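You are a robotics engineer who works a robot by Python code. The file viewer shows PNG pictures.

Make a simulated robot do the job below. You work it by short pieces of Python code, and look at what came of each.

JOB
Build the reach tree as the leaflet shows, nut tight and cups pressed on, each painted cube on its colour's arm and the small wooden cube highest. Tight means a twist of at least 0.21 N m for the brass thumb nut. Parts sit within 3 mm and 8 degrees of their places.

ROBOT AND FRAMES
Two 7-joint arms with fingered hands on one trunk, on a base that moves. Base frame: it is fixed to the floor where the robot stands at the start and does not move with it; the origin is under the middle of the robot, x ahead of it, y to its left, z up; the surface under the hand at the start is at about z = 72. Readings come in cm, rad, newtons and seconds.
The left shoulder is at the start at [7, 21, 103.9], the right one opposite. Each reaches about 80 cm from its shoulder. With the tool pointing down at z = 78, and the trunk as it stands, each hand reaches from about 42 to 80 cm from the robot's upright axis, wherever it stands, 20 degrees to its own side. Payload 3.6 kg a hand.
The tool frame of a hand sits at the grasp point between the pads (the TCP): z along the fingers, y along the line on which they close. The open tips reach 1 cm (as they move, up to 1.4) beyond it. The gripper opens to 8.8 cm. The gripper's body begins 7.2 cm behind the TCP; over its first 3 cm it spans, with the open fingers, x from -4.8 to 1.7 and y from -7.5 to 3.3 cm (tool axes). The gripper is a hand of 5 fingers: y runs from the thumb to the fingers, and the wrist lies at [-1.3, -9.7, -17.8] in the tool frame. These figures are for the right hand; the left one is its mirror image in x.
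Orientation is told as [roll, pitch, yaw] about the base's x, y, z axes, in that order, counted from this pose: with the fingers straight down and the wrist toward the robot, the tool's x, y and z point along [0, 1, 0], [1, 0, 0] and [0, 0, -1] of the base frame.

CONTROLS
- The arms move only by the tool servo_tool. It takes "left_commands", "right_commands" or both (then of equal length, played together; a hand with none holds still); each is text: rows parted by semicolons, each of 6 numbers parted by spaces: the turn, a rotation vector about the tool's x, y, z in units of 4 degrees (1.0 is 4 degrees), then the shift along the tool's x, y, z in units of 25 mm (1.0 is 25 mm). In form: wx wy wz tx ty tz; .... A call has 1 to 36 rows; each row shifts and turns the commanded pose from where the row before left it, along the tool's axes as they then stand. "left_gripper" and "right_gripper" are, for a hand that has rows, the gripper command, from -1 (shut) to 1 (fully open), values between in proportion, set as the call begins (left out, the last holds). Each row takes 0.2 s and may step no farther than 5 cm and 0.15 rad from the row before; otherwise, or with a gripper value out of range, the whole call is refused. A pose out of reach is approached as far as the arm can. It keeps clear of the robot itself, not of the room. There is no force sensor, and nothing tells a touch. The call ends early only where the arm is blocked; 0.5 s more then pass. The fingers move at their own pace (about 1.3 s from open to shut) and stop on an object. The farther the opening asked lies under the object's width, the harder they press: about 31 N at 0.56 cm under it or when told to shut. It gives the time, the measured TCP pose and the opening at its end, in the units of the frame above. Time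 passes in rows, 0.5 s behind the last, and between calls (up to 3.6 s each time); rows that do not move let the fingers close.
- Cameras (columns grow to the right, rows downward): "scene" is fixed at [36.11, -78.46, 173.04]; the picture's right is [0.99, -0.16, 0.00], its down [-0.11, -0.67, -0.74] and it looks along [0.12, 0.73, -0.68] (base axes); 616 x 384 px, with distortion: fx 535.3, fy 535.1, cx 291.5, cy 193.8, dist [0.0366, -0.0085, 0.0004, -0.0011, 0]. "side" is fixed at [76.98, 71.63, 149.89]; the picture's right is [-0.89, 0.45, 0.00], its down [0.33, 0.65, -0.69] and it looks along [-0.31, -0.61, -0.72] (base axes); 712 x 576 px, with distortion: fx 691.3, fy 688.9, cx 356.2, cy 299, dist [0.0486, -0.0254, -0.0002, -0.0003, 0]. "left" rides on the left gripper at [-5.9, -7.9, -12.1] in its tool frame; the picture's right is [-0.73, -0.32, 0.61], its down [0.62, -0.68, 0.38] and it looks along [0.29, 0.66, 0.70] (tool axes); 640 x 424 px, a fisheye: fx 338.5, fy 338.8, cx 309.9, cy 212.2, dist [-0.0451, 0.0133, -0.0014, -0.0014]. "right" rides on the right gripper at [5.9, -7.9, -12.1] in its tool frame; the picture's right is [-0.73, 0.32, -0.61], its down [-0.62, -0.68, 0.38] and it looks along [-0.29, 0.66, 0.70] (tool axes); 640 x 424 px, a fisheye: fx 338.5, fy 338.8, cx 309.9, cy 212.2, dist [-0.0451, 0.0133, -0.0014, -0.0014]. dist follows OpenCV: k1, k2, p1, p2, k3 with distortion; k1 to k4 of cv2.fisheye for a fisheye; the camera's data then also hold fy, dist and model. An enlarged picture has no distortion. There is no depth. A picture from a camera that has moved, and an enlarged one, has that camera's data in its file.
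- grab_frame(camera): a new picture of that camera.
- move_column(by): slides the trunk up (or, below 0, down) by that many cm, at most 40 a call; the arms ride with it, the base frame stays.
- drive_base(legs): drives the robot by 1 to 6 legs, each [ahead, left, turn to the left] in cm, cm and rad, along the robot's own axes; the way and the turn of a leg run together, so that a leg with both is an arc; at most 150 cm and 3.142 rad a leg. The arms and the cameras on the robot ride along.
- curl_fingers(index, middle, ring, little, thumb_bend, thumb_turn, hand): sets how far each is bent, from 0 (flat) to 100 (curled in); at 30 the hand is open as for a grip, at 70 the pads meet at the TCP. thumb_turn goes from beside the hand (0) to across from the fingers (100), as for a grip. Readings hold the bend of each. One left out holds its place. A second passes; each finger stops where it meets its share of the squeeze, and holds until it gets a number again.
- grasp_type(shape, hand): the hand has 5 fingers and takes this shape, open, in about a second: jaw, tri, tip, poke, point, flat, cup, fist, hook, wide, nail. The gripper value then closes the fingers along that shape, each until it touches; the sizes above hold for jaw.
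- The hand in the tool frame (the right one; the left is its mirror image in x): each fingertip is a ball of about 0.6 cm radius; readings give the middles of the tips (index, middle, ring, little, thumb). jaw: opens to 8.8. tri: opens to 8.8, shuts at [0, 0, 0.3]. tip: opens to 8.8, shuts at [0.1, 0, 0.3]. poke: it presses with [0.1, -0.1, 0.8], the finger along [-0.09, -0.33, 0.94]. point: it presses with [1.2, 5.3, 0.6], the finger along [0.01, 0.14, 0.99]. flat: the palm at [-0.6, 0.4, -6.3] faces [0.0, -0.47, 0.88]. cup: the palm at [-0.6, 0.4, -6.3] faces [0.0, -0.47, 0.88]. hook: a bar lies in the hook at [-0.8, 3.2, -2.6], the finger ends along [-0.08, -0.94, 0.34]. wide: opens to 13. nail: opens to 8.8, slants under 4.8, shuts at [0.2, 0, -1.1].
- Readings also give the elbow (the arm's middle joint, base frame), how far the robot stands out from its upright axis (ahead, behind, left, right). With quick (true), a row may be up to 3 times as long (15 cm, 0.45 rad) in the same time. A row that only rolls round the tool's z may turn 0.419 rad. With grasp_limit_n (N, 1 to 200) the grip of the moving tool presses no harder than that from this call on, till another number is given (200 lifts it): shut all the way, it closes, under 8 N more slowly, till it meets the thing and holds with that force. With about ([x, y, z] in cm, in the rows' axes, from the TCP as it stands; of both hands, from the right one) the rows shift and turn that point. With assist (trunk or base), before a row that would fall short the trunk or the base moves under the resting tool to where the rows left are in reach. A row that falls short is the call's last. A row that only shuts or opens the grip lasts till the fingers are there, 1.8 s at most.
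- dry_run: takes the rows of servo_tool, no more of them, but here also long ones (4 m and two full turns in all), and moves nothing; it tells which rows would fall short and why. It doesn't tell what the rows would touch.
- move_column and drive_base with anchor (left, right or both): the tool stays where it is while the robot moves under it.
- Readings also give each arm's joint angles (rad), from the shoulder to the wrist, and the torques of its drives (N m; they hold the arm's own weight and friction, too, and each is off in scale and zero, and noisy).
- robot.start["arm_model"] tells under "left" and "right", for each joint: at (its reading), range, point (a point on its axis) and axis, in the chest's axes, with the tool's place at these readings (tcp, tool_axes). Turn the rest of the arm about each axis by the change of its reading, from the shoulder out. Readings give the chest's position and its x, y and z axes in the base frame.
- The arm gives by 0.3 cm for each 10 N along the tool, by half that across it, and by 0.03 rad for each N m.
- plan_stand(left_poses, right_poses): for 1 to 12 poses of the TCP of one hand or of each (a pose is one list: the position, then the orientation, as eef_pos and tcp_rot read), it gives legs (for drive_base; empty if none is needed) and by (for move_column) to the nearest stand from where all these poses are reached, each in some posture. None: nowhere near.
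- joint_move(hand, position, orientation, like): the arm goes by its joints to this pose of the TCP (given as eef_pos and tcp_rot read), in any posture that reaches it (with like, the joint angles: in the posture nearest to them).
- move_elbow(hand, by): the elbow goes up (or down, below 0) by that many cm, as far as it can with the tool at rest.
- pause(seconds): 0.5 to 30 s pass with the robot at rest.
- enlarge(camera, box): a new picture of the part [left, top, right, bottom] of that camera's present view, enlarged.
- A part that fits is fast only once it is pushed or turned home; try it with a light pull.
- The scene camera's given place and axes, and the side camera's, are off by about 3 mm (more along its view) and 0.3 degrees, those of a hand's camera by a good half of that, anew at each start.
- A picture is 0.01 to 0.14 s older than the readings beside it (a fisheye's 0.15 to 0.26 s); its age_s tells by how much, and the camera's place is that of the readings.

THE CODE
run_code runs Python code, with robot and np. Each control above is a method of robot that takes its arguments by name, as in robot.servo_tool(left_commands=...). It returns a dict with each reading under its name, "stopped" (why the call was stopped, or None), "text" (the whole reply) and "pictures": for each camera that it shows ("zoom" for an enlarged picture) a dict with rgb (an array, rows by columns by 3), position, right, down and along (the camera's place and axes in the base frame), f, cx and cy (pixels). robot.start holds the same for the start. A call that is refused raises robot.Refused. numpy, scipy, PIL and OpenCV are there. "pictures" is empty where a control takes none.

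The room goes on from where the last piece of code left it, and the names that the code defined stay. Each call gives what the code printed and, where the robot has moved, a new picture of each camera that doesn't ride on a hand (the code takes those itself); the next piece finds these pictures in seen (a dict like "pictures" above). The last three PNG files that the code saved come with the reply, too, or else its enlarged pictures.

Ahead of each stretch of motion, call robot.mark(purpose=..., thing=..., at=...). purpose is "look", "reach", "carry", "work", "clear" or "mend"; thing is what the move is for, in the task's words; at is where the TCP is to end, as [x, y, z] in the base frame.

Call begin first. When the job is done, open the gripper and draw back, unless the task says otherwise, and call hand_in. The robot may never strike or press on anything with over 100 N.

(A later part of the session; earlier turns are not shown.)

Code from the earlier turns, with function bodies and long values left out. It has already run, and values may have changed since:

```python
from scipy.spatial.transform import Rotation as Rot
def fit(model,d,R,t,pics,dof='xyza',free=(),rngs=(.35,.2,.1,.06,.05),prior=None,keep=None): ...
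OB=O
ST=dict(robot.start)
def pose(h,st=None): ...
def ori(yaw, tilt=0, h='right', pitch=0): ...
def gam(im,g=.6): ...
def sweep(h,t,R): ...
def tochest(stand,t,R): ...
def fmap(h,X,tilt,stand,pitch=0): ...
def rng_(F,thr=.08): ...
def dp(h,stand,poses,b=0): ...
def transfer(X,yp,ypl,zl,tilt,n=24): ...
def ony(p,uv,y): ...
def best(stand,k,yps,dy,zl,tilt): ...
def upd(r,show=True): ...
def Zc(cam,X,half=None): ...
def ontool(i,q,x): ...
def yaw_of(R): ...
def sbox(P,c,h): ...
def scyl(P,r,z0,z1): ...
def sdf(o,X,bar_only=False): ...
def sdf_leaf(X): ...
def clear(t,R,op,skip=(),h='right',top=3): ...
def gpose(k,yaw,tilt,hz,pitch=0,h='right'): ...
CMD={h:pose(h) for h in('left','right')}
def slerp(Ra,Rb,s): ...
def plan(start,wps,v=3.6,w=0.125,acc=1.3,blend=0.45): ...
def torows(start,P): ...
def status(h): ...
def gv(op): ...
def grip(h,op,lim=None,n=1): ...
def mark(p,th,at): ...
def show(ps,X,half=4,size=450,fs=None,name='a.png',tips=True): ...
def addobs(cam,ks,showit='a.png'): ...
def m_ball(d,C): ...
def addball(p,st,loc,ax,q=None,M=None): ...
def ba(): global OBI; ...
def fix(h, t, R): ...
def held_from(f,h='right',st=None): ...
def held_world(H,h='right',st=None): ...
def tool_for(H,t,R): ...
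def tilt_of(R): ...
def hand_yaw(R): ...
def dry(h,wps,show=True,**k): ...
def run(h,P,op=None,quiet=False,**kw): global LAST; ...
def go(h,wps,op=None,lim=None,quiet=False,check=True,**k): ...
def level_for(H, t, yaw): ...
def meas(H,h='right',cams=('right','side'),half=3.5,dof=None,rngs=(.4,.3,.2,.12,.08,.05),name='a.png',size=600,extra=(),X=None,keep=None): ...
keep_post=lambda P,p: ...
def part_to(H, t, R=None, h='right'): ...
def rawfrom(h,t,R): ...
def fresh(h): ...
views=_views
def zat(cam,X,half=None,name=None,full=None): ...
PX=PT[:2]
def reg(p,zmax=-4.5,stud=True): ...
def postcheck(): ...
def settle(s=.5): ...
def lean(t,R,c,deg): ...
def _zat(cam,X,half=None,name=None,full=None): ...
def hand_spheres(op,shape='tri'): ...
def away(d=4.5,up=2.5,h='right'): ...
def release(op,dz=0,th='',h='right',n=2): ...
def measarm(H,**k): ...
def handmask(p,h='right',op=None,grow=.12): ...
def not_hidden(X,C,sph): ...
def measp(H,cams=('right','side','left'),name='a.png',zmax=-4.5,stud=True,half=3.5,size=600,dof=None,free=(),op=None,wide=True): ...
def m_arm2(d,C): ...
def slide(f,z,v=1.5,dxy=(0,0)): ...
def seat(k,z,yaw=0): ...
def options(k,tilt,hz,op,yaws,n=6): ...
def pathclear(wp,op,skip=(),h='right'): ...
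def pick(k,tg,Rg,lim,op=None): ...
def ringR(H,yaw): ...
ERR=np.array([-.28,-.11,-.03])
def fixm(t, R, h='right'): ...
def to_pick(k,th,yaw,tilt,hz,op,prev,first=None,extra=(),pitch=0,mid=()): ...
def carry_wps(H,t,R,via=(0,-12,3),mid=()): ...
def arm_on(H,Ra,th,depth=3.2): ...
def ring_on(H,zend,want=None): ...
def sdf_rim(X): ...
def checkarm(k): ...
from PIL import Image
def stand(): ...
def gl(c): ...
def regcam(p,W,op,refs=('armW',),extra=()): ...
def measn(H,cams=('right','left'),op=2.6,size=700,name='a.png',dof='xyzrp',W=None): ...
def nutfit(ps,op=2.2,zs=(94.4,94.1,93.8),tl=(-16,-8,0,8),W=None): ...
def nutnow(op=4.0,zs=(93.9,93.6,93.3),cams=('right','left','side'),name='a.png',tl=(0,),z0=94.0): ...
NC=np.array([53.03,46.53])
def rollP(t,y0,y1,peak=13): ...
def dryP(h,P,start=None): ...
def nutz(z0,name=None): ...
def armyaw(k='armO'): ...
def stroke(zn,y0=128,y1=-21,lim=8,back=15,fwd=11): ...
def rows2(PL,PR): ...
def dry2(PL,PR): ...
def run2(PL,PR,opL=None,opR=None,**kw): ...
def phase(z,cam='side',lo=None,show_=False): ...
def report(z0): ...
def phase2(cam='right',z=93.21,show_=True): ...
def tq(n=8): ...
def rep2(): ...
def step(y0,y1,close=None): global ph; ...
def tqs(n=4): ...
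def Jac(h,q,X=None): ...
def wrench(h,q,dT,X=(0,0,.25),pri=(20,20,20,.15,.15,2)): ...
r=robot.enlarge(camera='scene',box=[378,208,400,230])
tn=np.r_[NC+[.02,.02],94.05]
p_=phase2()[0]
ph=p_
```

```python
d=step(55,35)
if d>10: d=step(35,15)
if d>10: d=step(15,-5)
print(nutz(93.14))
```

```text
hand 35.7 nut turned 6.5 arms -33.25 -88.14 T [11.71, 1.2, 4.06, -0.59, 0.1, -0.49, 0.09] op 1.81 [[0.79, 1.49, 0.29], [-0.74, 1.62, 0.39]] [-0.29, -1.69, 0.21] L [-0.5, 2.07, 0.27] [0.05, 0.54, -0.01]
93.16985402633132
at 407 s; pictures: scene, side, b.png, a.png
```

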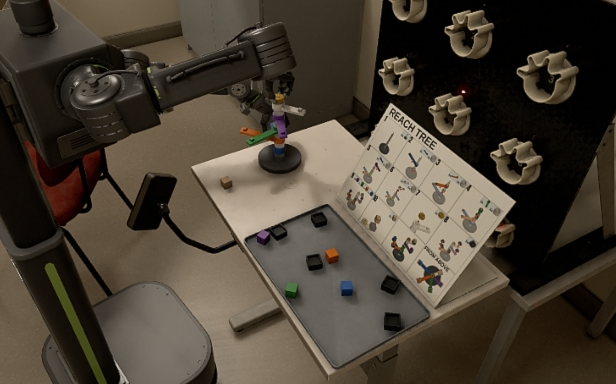

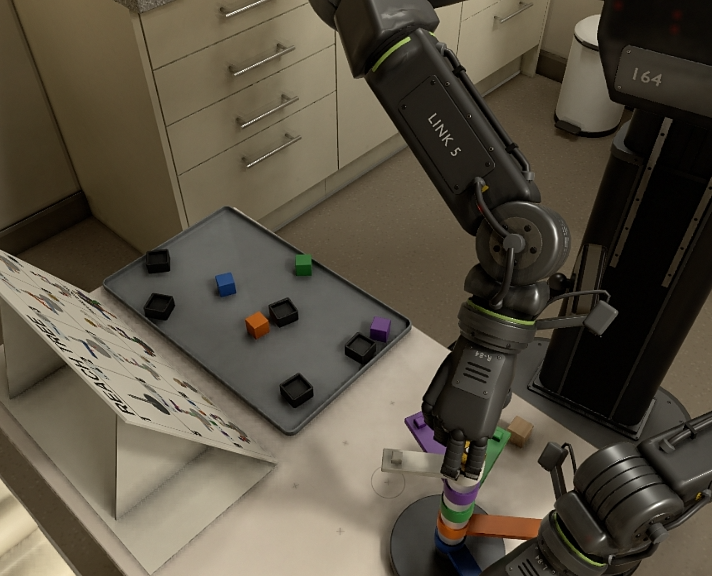

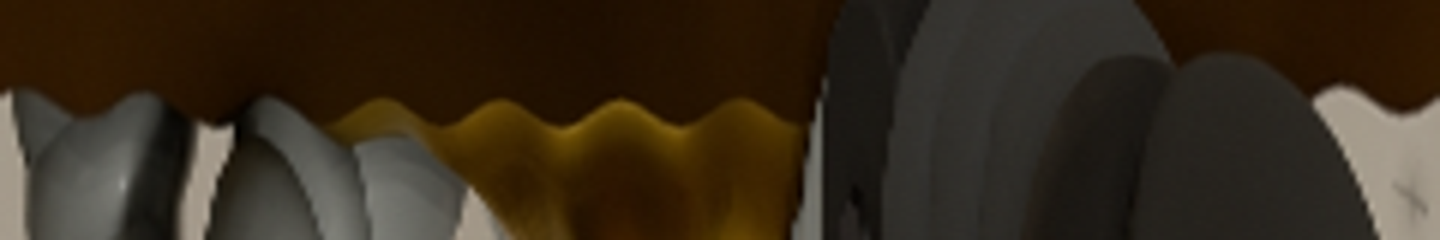

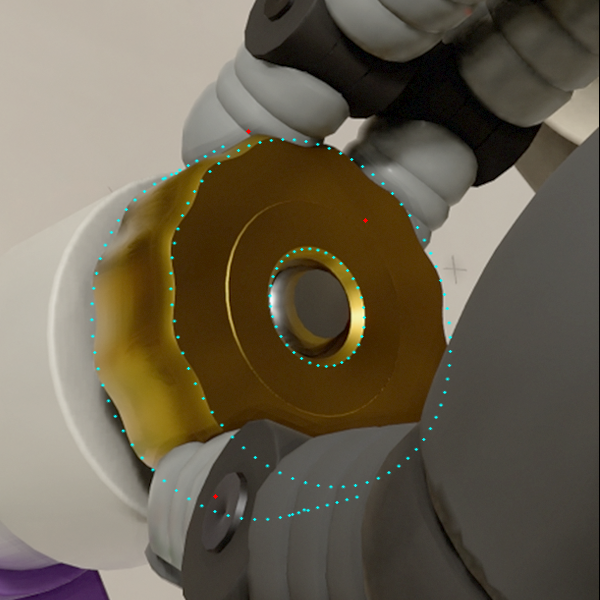

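```python
T0=np.array(ST['right_joint torques']);q=ST['right_joint angles']
Tc,Lc=tqs(3);print(Tc,ST['right_fingertips'],phase2(show_=False))
mark('reach','brass thumb nut: fresh grip',tn+ERR)
run('right',[CMD['right']],4.0,quiet=True)
To,Lo=tqs(4);print(To,phase2(),armyaw('armW'))
for a in [T0,*Tc,Tc.mean(0)]: print(wrench('right',q,a-To.mean(0))[:2])
print(nutz(93.15))
```

```text
[[11.69  0.89  4.04 -0.39  0.22 -0.16  0.03]
 [11.07 -0.3   4.24 -0.92  0.19 -0.17  0.11]
 [11.51  0.15  4.13 -0.34  0.19 -0.08  0.13]] [[0.79, 1.49, 0.29], [-0.77, 1.67, 0.29], [-2.04, -0.28, -5.49], [-3.12, -0.37, -5.88], [-0.17, -1.53, 0.25]] (16.0, -0.02, 9.3)
[[12.87  0.1   5.4  -1.57 -0.4   0.06  0.03]
 [13.01 -0.14  5.19 -1.43 -0.38  0.06  0.  ]
 [12.9   0.04  5.37 -1.4  -0.33  0.07  0.03]
 [12.97  0.24  5.53 -1.33 -0.37  0.07 -0.01]] (15.0, 0.0, 10.1) -33.01
(array([-1.65, -4.45, -0.57,  0.15, -0.03, -0.17]), array([0.53, 0.76, 0.58, 0.12, 0.11, 0.07]))
(array([-1.78, -4.1 , -0.83,  0.19,  0.12,  0.01]), array([0.53, 0.76, 0.58, 0.12, 0.11, 0.07]))
(array([-1.21, -0.53, -2.89, -0.12,  0.  , -0.23]), array([0.53, 0.76, 0.58, 0.12, 0.11, 0.07]))
(array([-2.12, -2.4 , -1.75,  0.12,  0.  , -0.15]), array([0.53, 0.76, 0.58, 0.12, 0.11, 0.07]))
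(array([-1.7 , -2.34, -1.82,  0.06,  0.04, -0.12]), array([0.53, 0.76, 0.58, 0.12, 0.11, 0.07]))
93.14536976946337
at 413 s; pictures: scene, side, b.png, a.png
```

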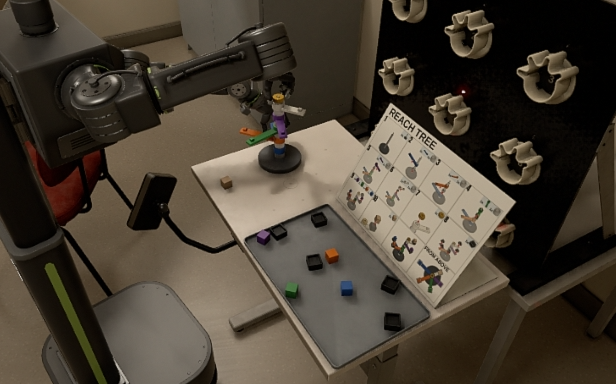

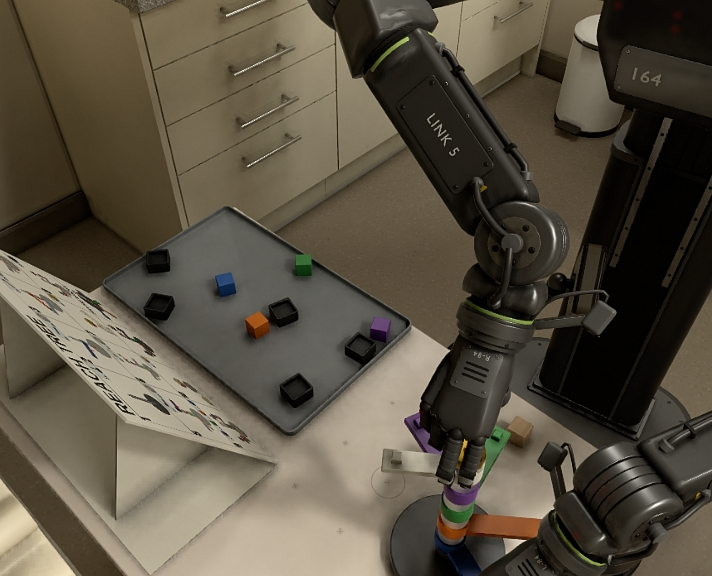

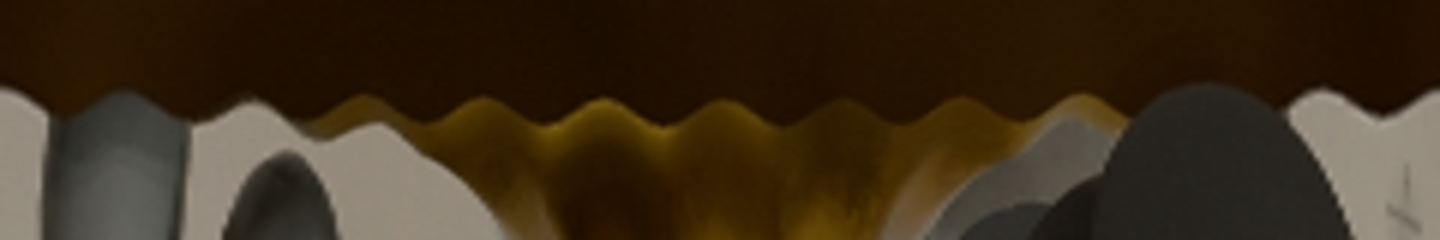

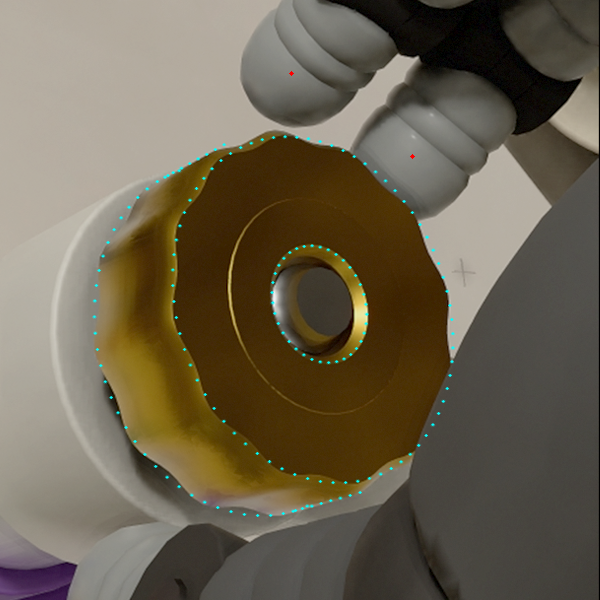

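```python
SIG=np.array([.2,.25,.2,.2,.08,.05,.025])
def npose(y,off=-.6,z=94.02):
    R_=ori(y,0);return np.r_[NC+[0,.02],z]-off*R_[:,0],R_
def arcP(y0,y1,peak=6,**k):
    return [npose(hand_yaw(R_),**k) for _,R_ in rollP([0,0,0],y0,y1,peak)]
mark('reach','brass thumb nut: firmer grip',npose(58)[0]+ERR)
upd(robot.grasp_type(shape='jaw',hand='right'))
run('right',plan(CMD['right'],[npose(58)]),4.4,quiet=True)
To,Lo=tqs(2);To=To.mean(0);print(To,ST['right_fingertips'])
ph=phase2(show_=False)[0]
mark('work','brass thumb nut',npose(35)[0]+ERR)
run('right',[CMD['right']],0,grasp_limit_n=20,quiet=True)
def rd(n=1):
    global ph
    T=[ST['right_joint torques']]+(list(tqs(n)[0]) if n else []);q=ST['right_joint angles']
    p_=phase2()[0];d=(ph-p_+8)%30-8;ph=p_
    print('hand',round(hand_yaw(pose('right')[1]),1),'nut turned',d,'phase',p_,'arms',armyaw('armW'),armyaw('armP'),'op',ST['right_opening'],ST['right_fingertips'],'L',ST['left_fingertips'][:3])
    for a in T: print('   ',np.array(a),wrench('right',q,np.array(a)-To,X=(-.6,0,.25))[0])
    return T
T_=rd()
```

```text
[12.915 -0.2    5.415 -1.485 -0.24   0.25   0.04 ] [[0.43, 2.82, 0.43], [-0.87, 2.77, 0.35], [-2.33, 2.91, -0.02], [-3.56, 2.98, -1.05], [0.08, -2.79, 0.24]]
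hand 58.4 nut turned 0.5 phase 14.0 arms -32.81 -89.88 op 1.98 [[0.49, 1.44, 0.27], [-0.88, 1.98, 0.3], [-2.31, 1.17, -0.01], [-3.55, 1.3, -1.01], [0.12, -1.79, 0.13]] L [[-0.5, 2.07, 0.27], [0.91, 2.12, 0.31], [2.28, 2.11, 0.0]]
    [13.52  1.57  4.9  -1.79 -0.31 -0.16 -0.03] [ 0.82 -3.91  1.88  0.17  0.08  0.09]
    [13.35  1.17  4.85 -2.3  -0.37 -0.24 -0.03] [ 1.75 -2.18  0.76  0.    0.03  0.  ]
at 418 s; pictures: scene, side, b.png, a.png
```

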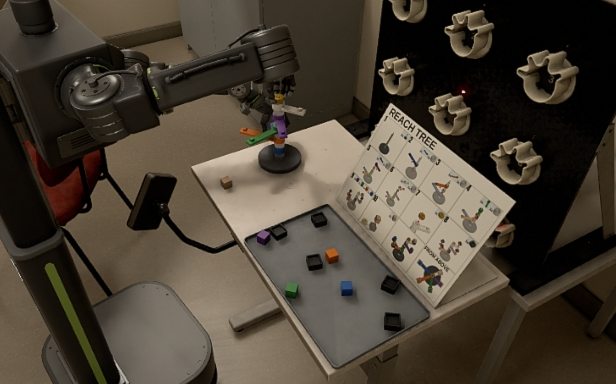

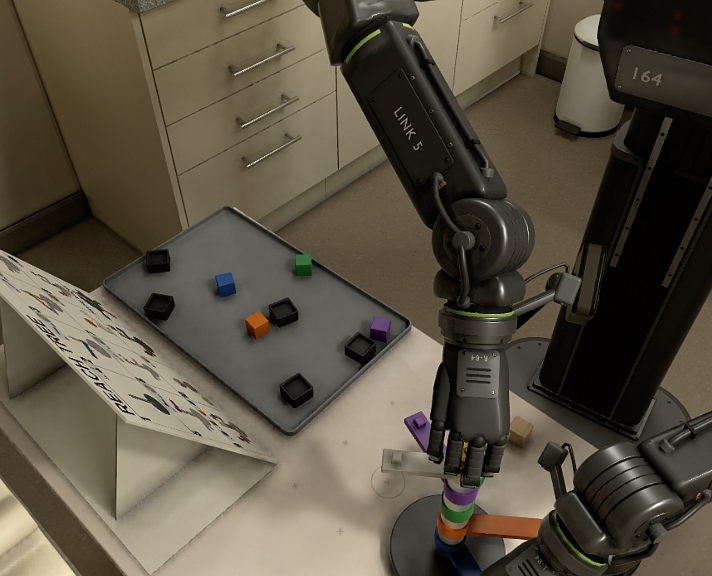

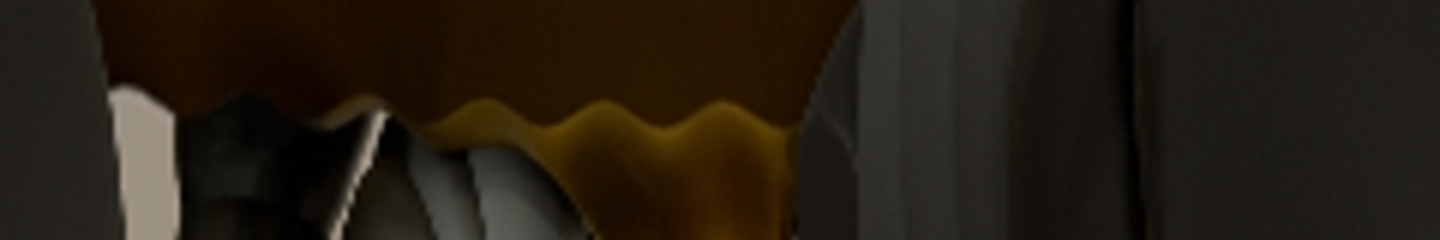

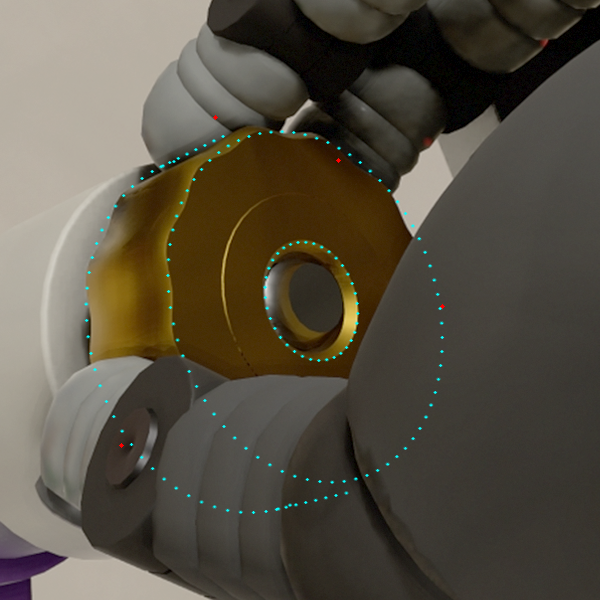

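```python
run('right',arcP(58,43),quiet=True);T_=rd()
```

```text
hand 43.8 nut turned 3.0 phase 11.0 arms -33.4 -90.11 op 1.88 [[0.49, 1.18, 0.3], [-0.89, 1.85, 0.28], [-2.28, 1.4, 0.0], [-3.55, 1.3, -1.01], [0.2, -1.54, 0.15]] L [[-0.5, 2.07, 0.27], [0.91, 2.12, 0.31], [2.28, 2.11, 0.0]]
    [13.32  2.39  4.42 -2.55 -0.59 -1.02 -0.04] [ 2.23 -4.51  1.23 -0.03 -0.24 -0.23]
    [13.72  2.28  4.02 -2.62 -0.57 -1.03 -0.05] [ 2.37 -4.8   1.52 -0.03 -0.22 -0.21]
at 420 s; pictures: scene, side, b.png, a.png
```

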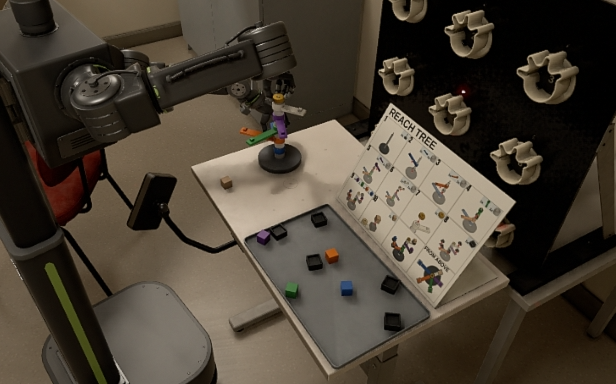

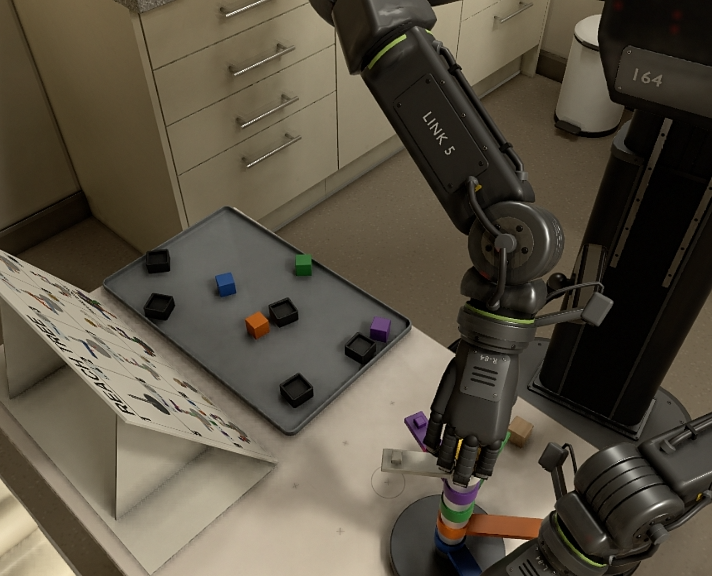

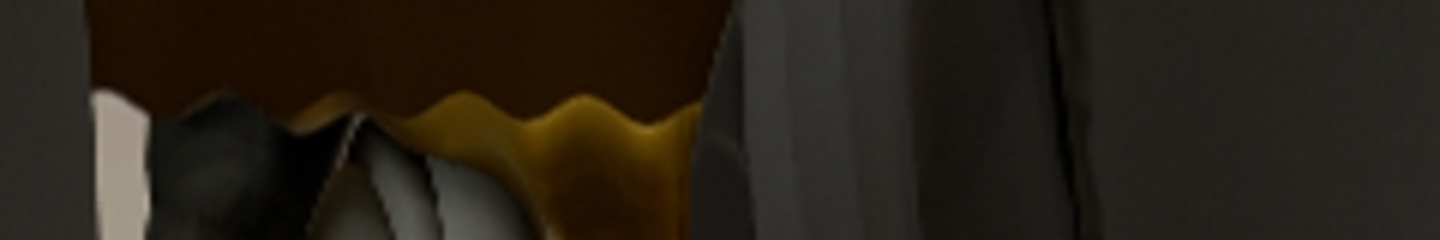

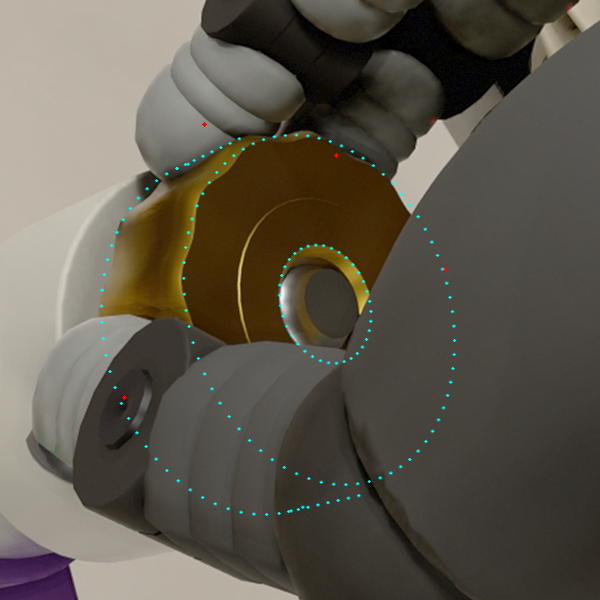

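```python
q=ST['right_joint angles'];Tl=np.r_[np.array(T_),tqs(2)[0]];print(Tl,ST['right_fingertips'],phase2(show_=False))
mark('reach','brass thumb nut: fresh grip',pose('right')[0])
run('right',[CMD['right']],4.4,quiet=True)
To,Lo=tqs(4);print(To,phase2(),armyaw('armW'),nutz(93.14));To=To.mean(0)
for a in [*Tl,Tl.mean(0)]: print(wrench('right',q,a-To,X=(-.6,0,.25)))
```

```text
[[13.32  2.39  4.42 -2.55 -0.59 -1.02 -0.04]
 [13.72  2.28  4.02 -2.62 -0.57 -1.03 -0.05]
 [13.87  2.76  3.94 -3.38 -0.63 -1.19 -0.11]
 [13.9   2.95  3.88 -3.   -0.66 -1.17 -0.08]] [[0.49, 1.18, 0.3], [-0.89, 1.85, 0.28], [-2.28, 1.4, 0.0], [-3.55, 1.3, -1.01], [0.2, -1.54, 0.15]] (10.5, -0.02, 6.9)
[[13.03 -0.05  5.55 -1.35 -0.34  0.15 -0.01]
 [13.22  0.    5.39 -1.42 -0.36  0.15  0.04]
 [13.   -0.15  5.32 -1.48 -0.35  0.14  0.02]
 [13.18  0.2   5.42 -1.32 -0.33  0.09  0.02]] (10.0, -0.02, 8.9) -32.92 93.15937243705311
(array([ 2.42, -3.82,  0.7 , -0.06, -0.15, -0.21]), array([0.52, 0.74, 0.52, 0.12, 0.11, 0.06]), array([ 0.3 , -0.15, -0.42, -0.08,  0.07,  0.03,  0.  ]))
(array([ 2.56, -4.11,  0.98, -0.05, -0.12, -0.19]), array([0.52, 0.74, 0.52, 0.12, 0.11, 0.06]), array([ 0.02,  0.09, -0.03, -0.06,  0.04,  0.01, -0.  ]))
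(array([ 4.17, -3.93,  0.89, -0.13, -0.03, -0.15]), array([0.52, 0.74, 0.52, 0.12, 0.11, 0.06]), array([ 0.1 ,  0.11, -0.17,  0.12, -0.03,  0.02,  0.01]))
(array([ 3.57, -4.76,  1.18, -0.01, -0.08, -0.15]), array([0.52, 0.74, 0.52, 0.12, 0.11, 0.06]), array([ 0.07, -0.04, -0.09, -0.07,  0.04,  0.01, -0.  ]))
(array([ 3.18, -4.16,  0.94, -0.06, -0.1 , -0.18]), array([0.52, 0.74, 0.52, 0.12, 0.11, 0.06]), array([ 0.12,  0.  , -0.18, -0.02,  0.03,  0.02,  0.  ]))
at 425 s; pictures: scene, side, b.png, a.png
```

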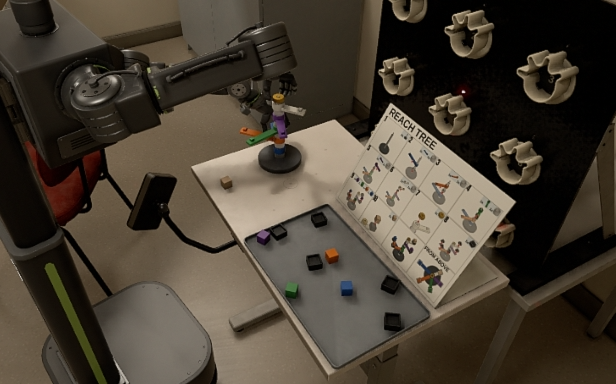

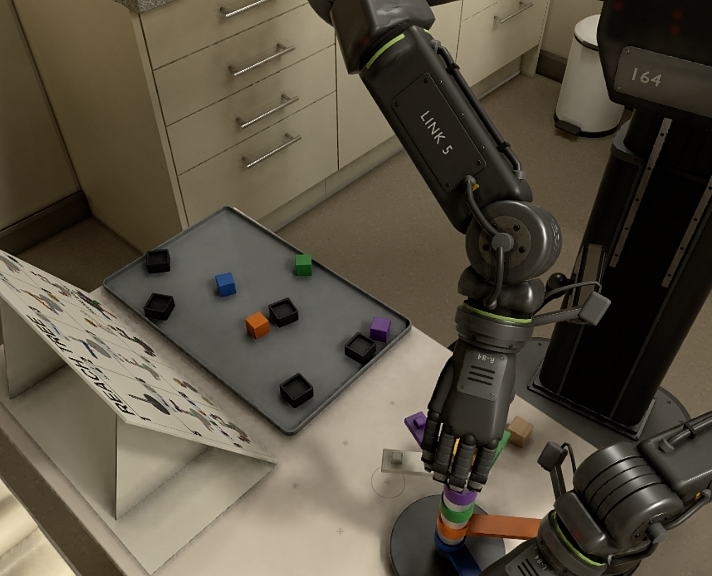

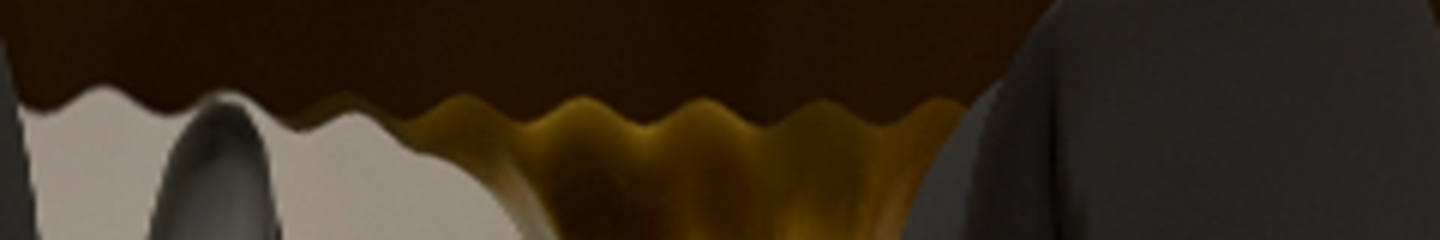

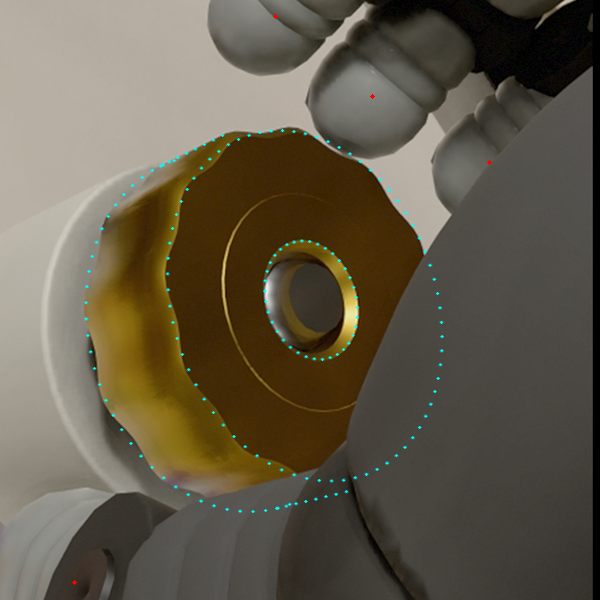

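```python
OFF=-.3
mark('work','steady the tree; tighten the brass thumb nut',npose(44,OFF)[0]+ERR)
PR=plan(CMD['right'],[npose(57,OFF)])
t1,R1=CMD['left'];run2([(t1+[.15,0,0],R1)],PR,0,None,grasp_limit_n=15)
print(ST['left_fingertips'],armyaw('armP'))
run('right',[CMD['right']],0,grasp_limit_n=200,quiet=True)
print(ST['right_fingertips'],ST['right_opening'],ST['right_joint torques'])
ph=10.0
run('right',arcP(57,43,off=OFF),quiet=True)
def rd(n=1,off=OFF):
    global ph
    T=[ST['right_joint torques']]+(list(tqs(n)[0]) if n else []);q=ST['right_joint angles']
    p_=phase2()[0];d=(ph-p_+8)%30-8;ph=p_
    print('hand',round(hand_yaw(pose('right')[1]),1),(pose('right')[0]-CMD['right'][0]).round(2),'nut turned',d,'phase',p_,'arms',armyaw('armW'),armyaw('armP'),'op',ST['right_opening'],ST['right_fingertips'],'L',ST['left_fingertips'][:3],ST['left_joint torques'])
    for a in T: print('   ',np.array(a),wrench('right',q,np.array(a)-To,X=(off,0,.25))[0])
    return T
T_=rd(2)
```

```text
left t=426.6 [52.73 54.98 76.32] err [ 0.07 -0.18  0.04] [-0.06  0.17 -0.03] open 1.55 q [0.785, 0.185, -0.949, 0.983, 0.637, -0.796, 0.124] chest z 120.6
right t=426.6 [52.42 46.57 93.8 ] err [-0.36 -0.14 -0.22] [-0.35 -0.12  0.58] open 4.42 q [1.784, 0.401, -2.154, 1.623, 1.117, -0.63, 1.072] chest z 120.6
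[[-0.53, 1.51, 0.38], [1.01, 1.41, 0.49], [2.27, 1.6, 0.03], [3.66, 1.01, -1.01], [0.08, -1.44, 0.22]] -89.57
[[0.51, 1.71, 0.25], [-1.0, 1.84, 0.23], [-2.34, 1.31, 0.01], [-3.56, 1.58, -0.87], [0.12, -1.69, 0.15]] 2.16 [14.1, 0.95, 5.37, -2.88, -0.53, -0.15, -0.01]
hand 44.1 [-0.53  0.04 -0.19] nut turned 4.5 phase 5.5 arms -33.27 -90.13 op 1.97 [[0.4, 1.61, 0.3], [-0.88, 1.96, 0.36], [-2.34, 1.31, 0.01], [-3.56, 1.58, -0.87], [-0.1, -1.71, 0.22]] L [[-0.56, 1.53, 0.41], [0.94, 1.44, 0.33], [2.38, 1.49, 0.02]] [13.58, 0.02, 2.56, 3.41, 0.02, 0.23, 0.01]
    [14.24  2.25  5.   -3.32 -0.74 -0.72  0.05] [ 3.85 -1.65  1.19 -0.03 -0.02 -0.2 ]
    [13.96  2.23  4.89 -3.38 -0.79 -0.7   0.05] [ 4.21 -1.13  0.36 -0.02 -0.04 -0.2 ]
    [14.32  2.14  4.77 -3.19 -0.78 -0.67  0.04] [ 3.78 -1.7   1.04  0.02 -0.05 -0.17]
at 431 s; pictures: scene, side, b.png, a.png
```

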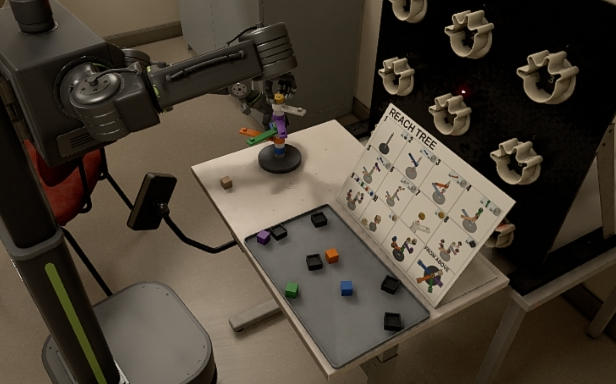

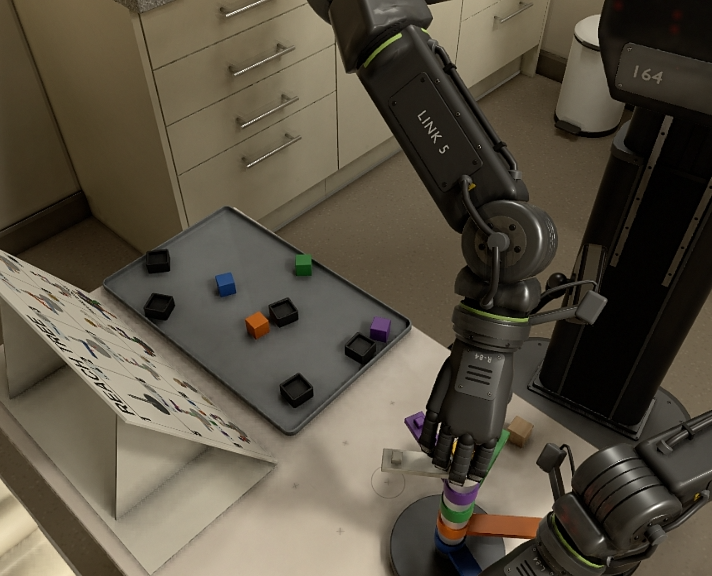

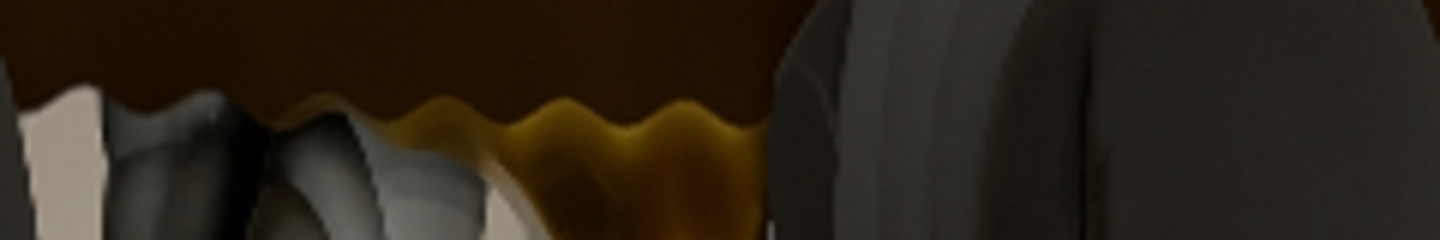

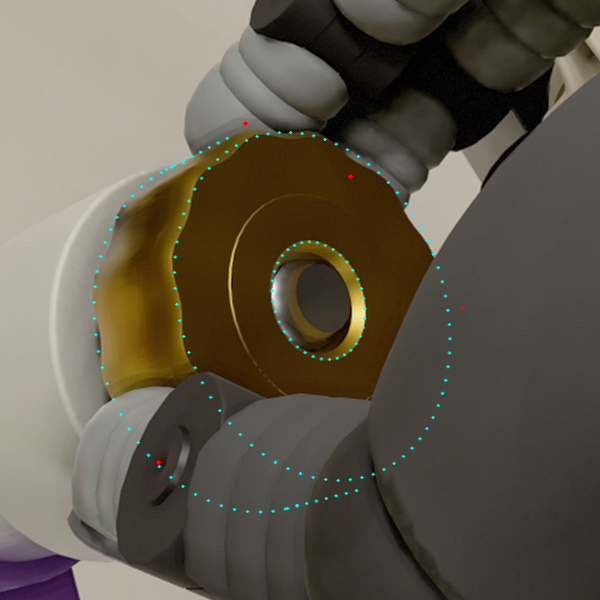

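```python
To44=To.copy();To35=np.array([12.94,0.06,5.37,-1.43,-0.37,0.065,0.01])
def base_at(y): return To44+(To44-To35)*(y-44)/9*np.array([1,1,1,1,.5,1,0])
run('right',arcP(43,28,off=OFF),quiet=True);To=base_at(28.5);T_=rd(2)
```

```text
hand 28.8 [-0.63 -0.   -0.12] nut turned 18.0 phase 17.5 arms -33.28 -90.23 op 1.91 [[0.76, 1.41, 0.22], [-0.95, 1.95, 0.43], [-2.36, 1.3, -0.06], [-3.56, 1.58, -0.87], [0.22, -1.68, 0.13]] L [[-0.56, 1.53, 0.41], [0.94, 1.44, 0.33], [2.38, 1.49, 0.02]] [14.34, 0.07, 2.56, 3.07, -0.02, 0.27, -0.04]
    [13.99  1.88  3.97 -2.33 -0.33 -0.97  0.03] [ 1.43 -4.27  2.17 -0.02 -0.01 -0.19]
    [13.52  2.05  4.09 -2.34 -0.37 -1.11  0.01] [ 1.44 -4.34  1.71 -0.07 -0.09 -0.24]
    [13.66  2.11  4.07 -2.97 -0.59 -1.05  0.09] [ 3.   -2.65  0.77 -0.07 -0.1  -0.3 ]
at 434 s; pictures: scene, side, b.png, a.png
```

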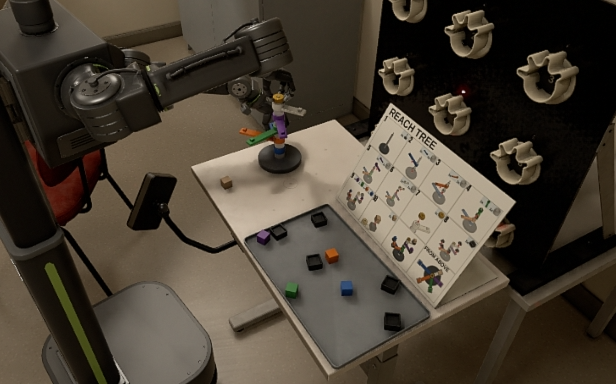

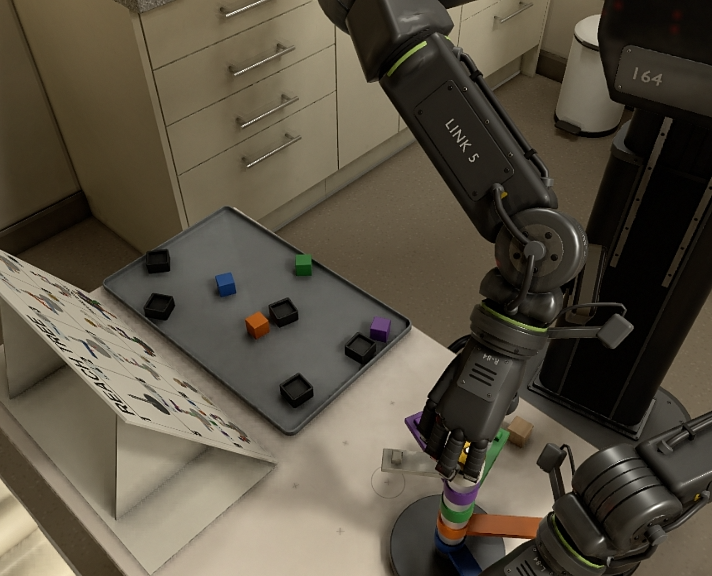

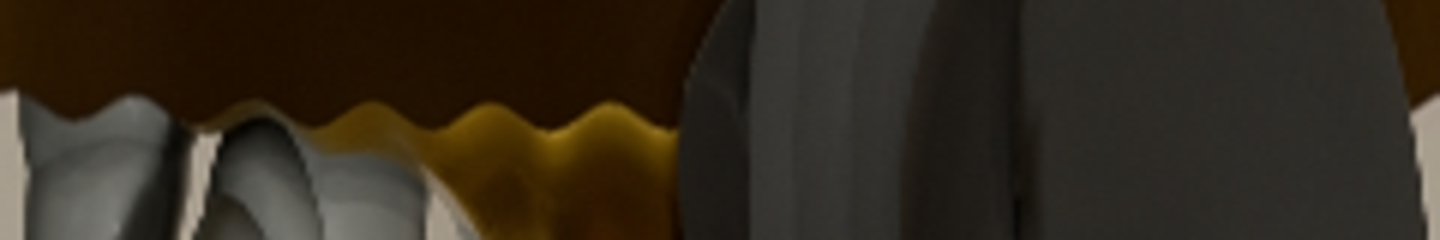

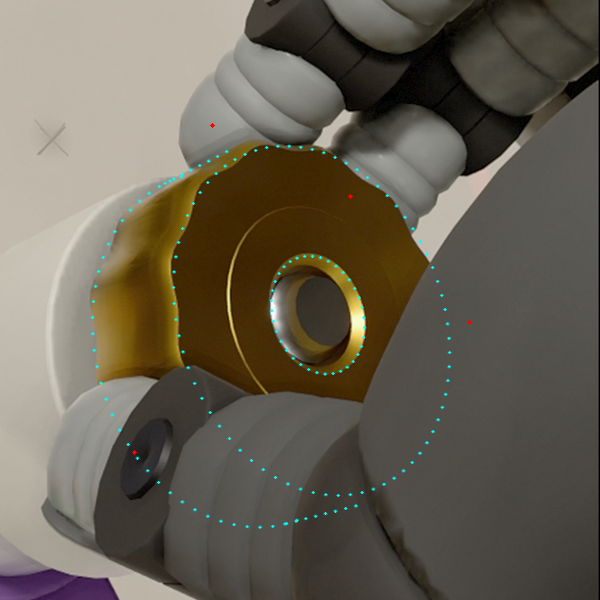

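```python
run('right',arcP(28,13,off=OFF),quiet=True);To=base_at(13.5);T_=rd(1)
```

```text
hand 13.9 [-0.57  0.22 -0.22] nut turned 13.5 phase 4.0 arms -33.63 -88.3 op 1.94 [[0.65, 1.43, 0.26], [-0.97, 1.92, 0.25], [-2.26, 1.1, -0.02], [-3.56, 1.58, -0.87], [0.06, -1.72, 0.26]] L [[-0.56, 1.53, 0.41], [0.94, 1.44, 0.33], [2.38, 1.49, 0.02]] [13.89, 0.96, 2.7, 2.62, -0.2, 0.23, -0.02]
    [13.72  3.69  3.52 -2.26 -0.47 -1.53  0.04] [ 1.99 -7.24  2.8   0.24 -0.04 -0.12]
    [13.69  3.05  3.02 -2.39 -0.38 -1.56 -0.02] [ 2.   -6.72  2.24  0.08 -0.06 -0.15]
at 436 s; pictures: scene, side, b.png, a.png
```

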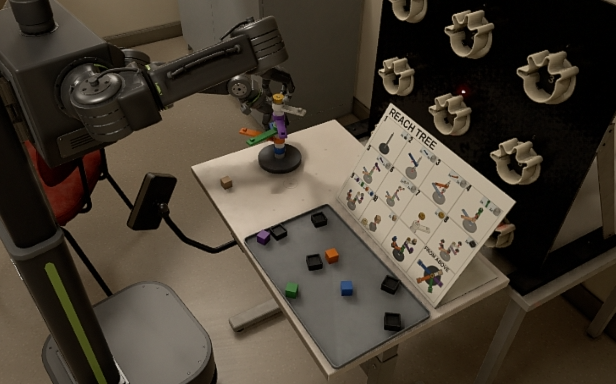

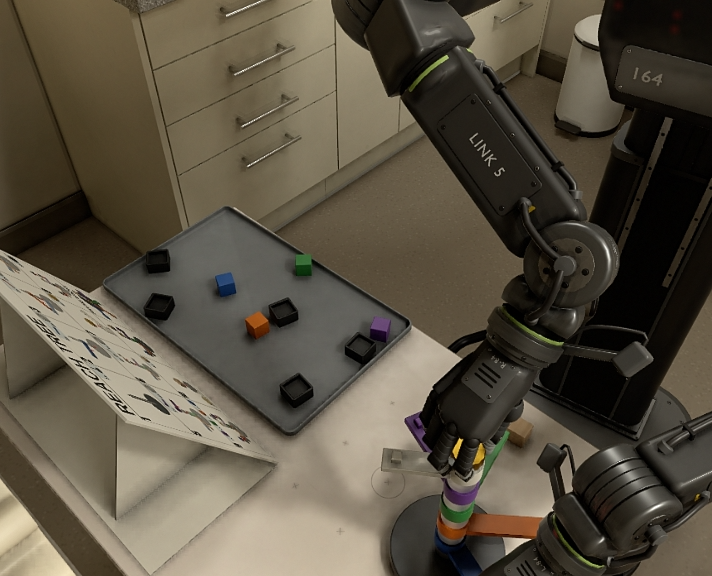

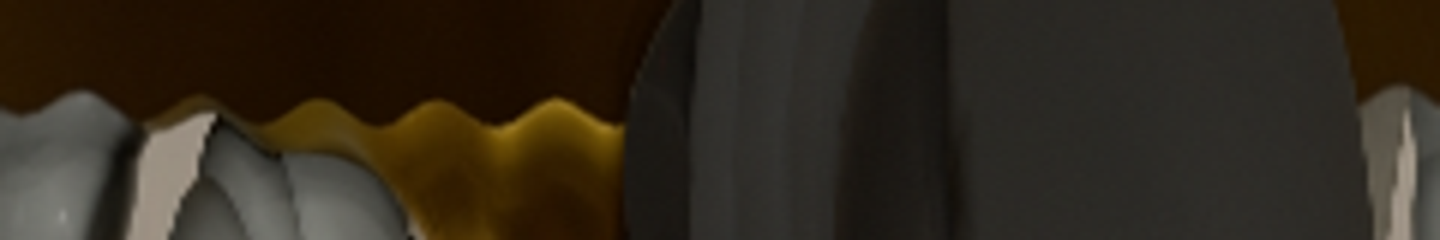

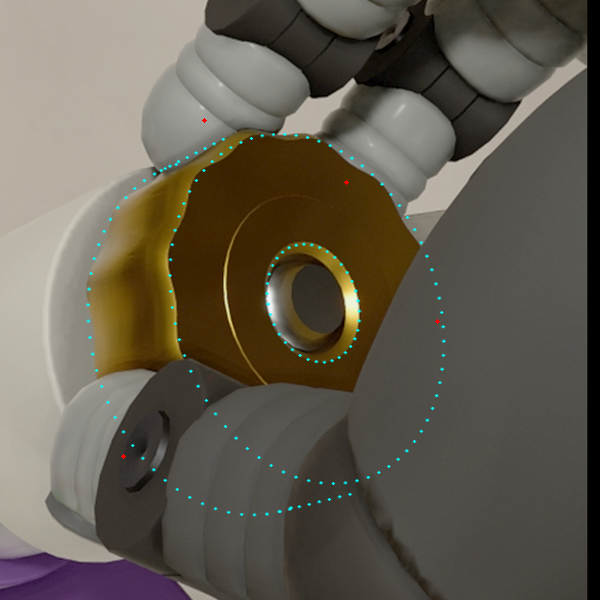

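```python
OFF=-.55
run('right',arcP(13,-2,off=OFF),quiet=True);To=base_at(-1.5);T_=rd(1,OFF)
run('right',arcP(-2,-17,off=OFF),quiet=True);To=base_at(-16.5);T_=rd(2,OFF);print(nutz(93.12))
```

```text
hand -1.8 [-0.11  0.01 -0.14] nut turned 12.5 phase 21.5 arms -28.23 -89.06 op 0.46 [[0.32, 0.34, 0.12], [-1.02, 0.27, 0.11], [-2.22, 0.5, -0.2], [-3.55, 0.55, -0.92], [1.04, 1.0, -0.73]] L [[-0.57, 1.4, 0.25], [0.88, 1.45, 0.31], [2.29, 1.46, 0.13]] [13.33, 0.79, 2.39, 2.09, -0.25, 0.37, -0.01]
    [12.35  0.36  4.65  0.2   0.55 -0.69 -0.15] [-4.74 -5.65  2.89  0.22  0.11  0.14]
    [11.46 -1.18  4.9  -0.05  0.77 -0.21 -0.11] [-4.86 -2.16  0.68 -0.05  0.19 -0.  ]
hand -16.6 [ 0.01 -0.28 -0.04] nut turned 1.0 phase 20.5 arms -27.55 -87.36 op 0.0 [[0.36, -0.27, 0.03], [-1.02, -0.3, 0.12], [-2.25, -0.24, -0.19], [-3.54, 0.04, -0.97], [1.22, 1.62, -1.03]] L [[-0.47, 1.33, 0.33], [0.88, 1.45, 0.31], [2.29, 1.46, 0.13]] [13.05, -0.42, 2.23, 3.28, 0.12, 0.58, 0.12]
    [13.14 -0.74  5.44 -0.26  0.4   0.06  0.03] [-3.97 -1.    2.73  0.35  0.24  0.1 ]
    [12.37 -1.83  5.31 -0.6   0.38  0.29 -0.01] [-3.5   1.27  0.72  0.09  0.19  0.04]
    [12.91 -1.9   5.66 -0.62  0.39  0.17 -0.01] [-4.16  0.98  2.22  0.08  0.19  0.02]
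93.1102831488767
at 441 s; pictures: scene, side, b.png, a.png
```

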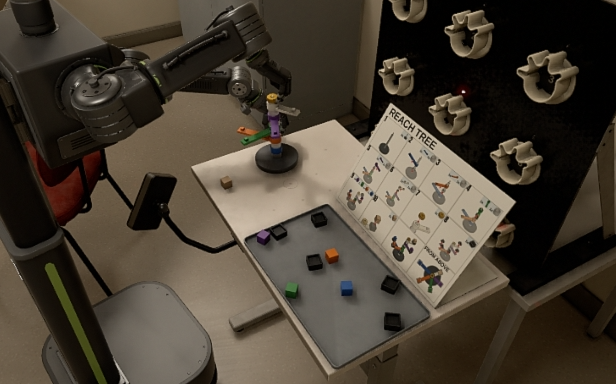

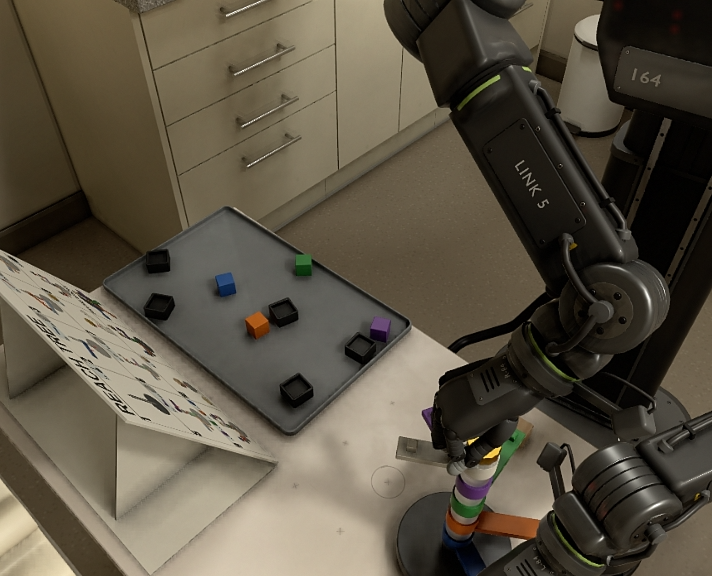

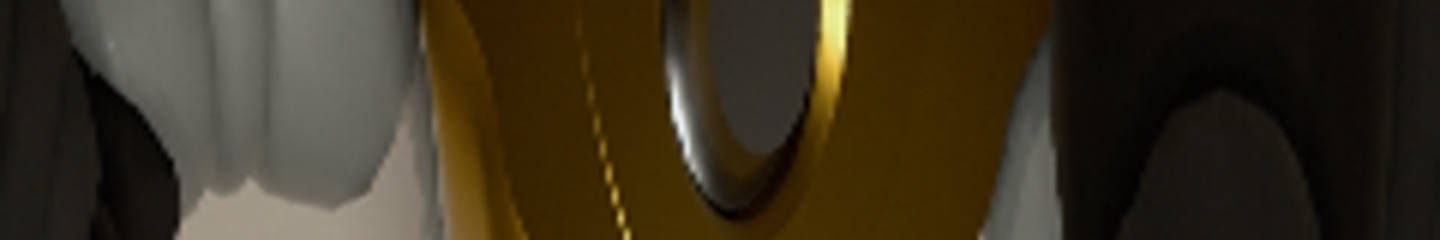

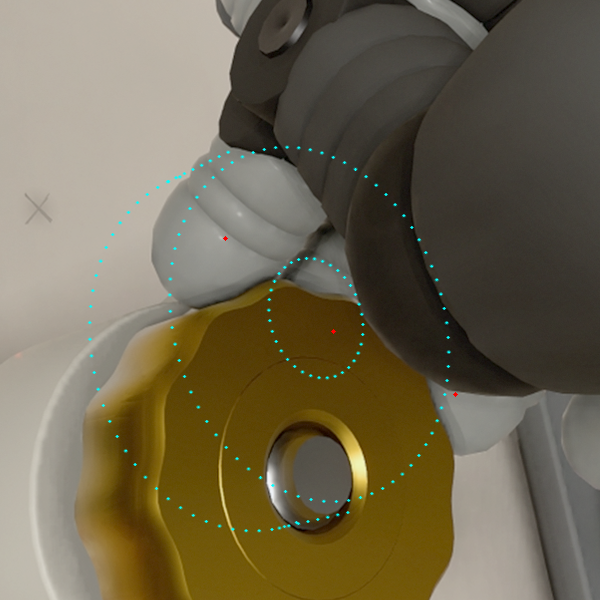

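```python
ps2=views(np.r_[PX,73],10,size=700,cams=('side','scene','left'),f=[OB['post']],name='b.png')
ps=views(np.r_[PX+[-1.5,.3],94],5,size=600,cams=('right','side','scene'),name='a.png')
o=OB['post']
for dx in (-.5,-1):
    R_=Rot.from_euler('y',-3,degrees=True).as_matrix();t_=o['t']+[dx-1.1,0.2,.2]
    g=fit(o['model'],o['d'],R_@o['R'],t_,ps2,'xyzrp',rngs=(.8,.5,.3,.2,.1,.06),keep=lambda P,q:P[:,2]<-20.5)
    print('top',(g['t']-o['t']).round(2),'base',(g['t']+g['R']@[0,0,-20.6]-(o['t']-[0,0,20.6])).round(2),tilt_of(g['R']),g['mad'],g['n'])
show(ps2,np.r_[PX,73],10,600,[g],'b.png');print(ST['right_fingertips'],ST['right_bend'],pose('left')[0],ST['left_fingertips'])
```

```text
top [-1.56  0.28  0.15] base [-0.86  0.07  0.16] [-1.97  0.6 ] 0.02195056876476014 [73, 120, 110]
top [-1.57  0.28  0.15] base [-0.86  0.07  0.16] [-1.97  0.6 ] 0.021077098227491646 [74, 121, 109]
[[0.36, -0.27, 0.03], [-1.02, -0.3, 0.12], [-2.25, -0.24, -0.19], [-3.54, 0.04, -0.97], [1.22, 1.62, -1.03]] [74.0, 73.0, 73.0, 72.0, 89.0, 97.0] [52.55 54.92 76.29] [[-0.47, 1.33, 0.33], [0.88, 1.45, 0.31], [2.29, 1.46, 0.13], [3.66, 1.01, -1.01], [0.01, -1.57, 0.34]]
at 441 s; pictures: a.png, b.png
```

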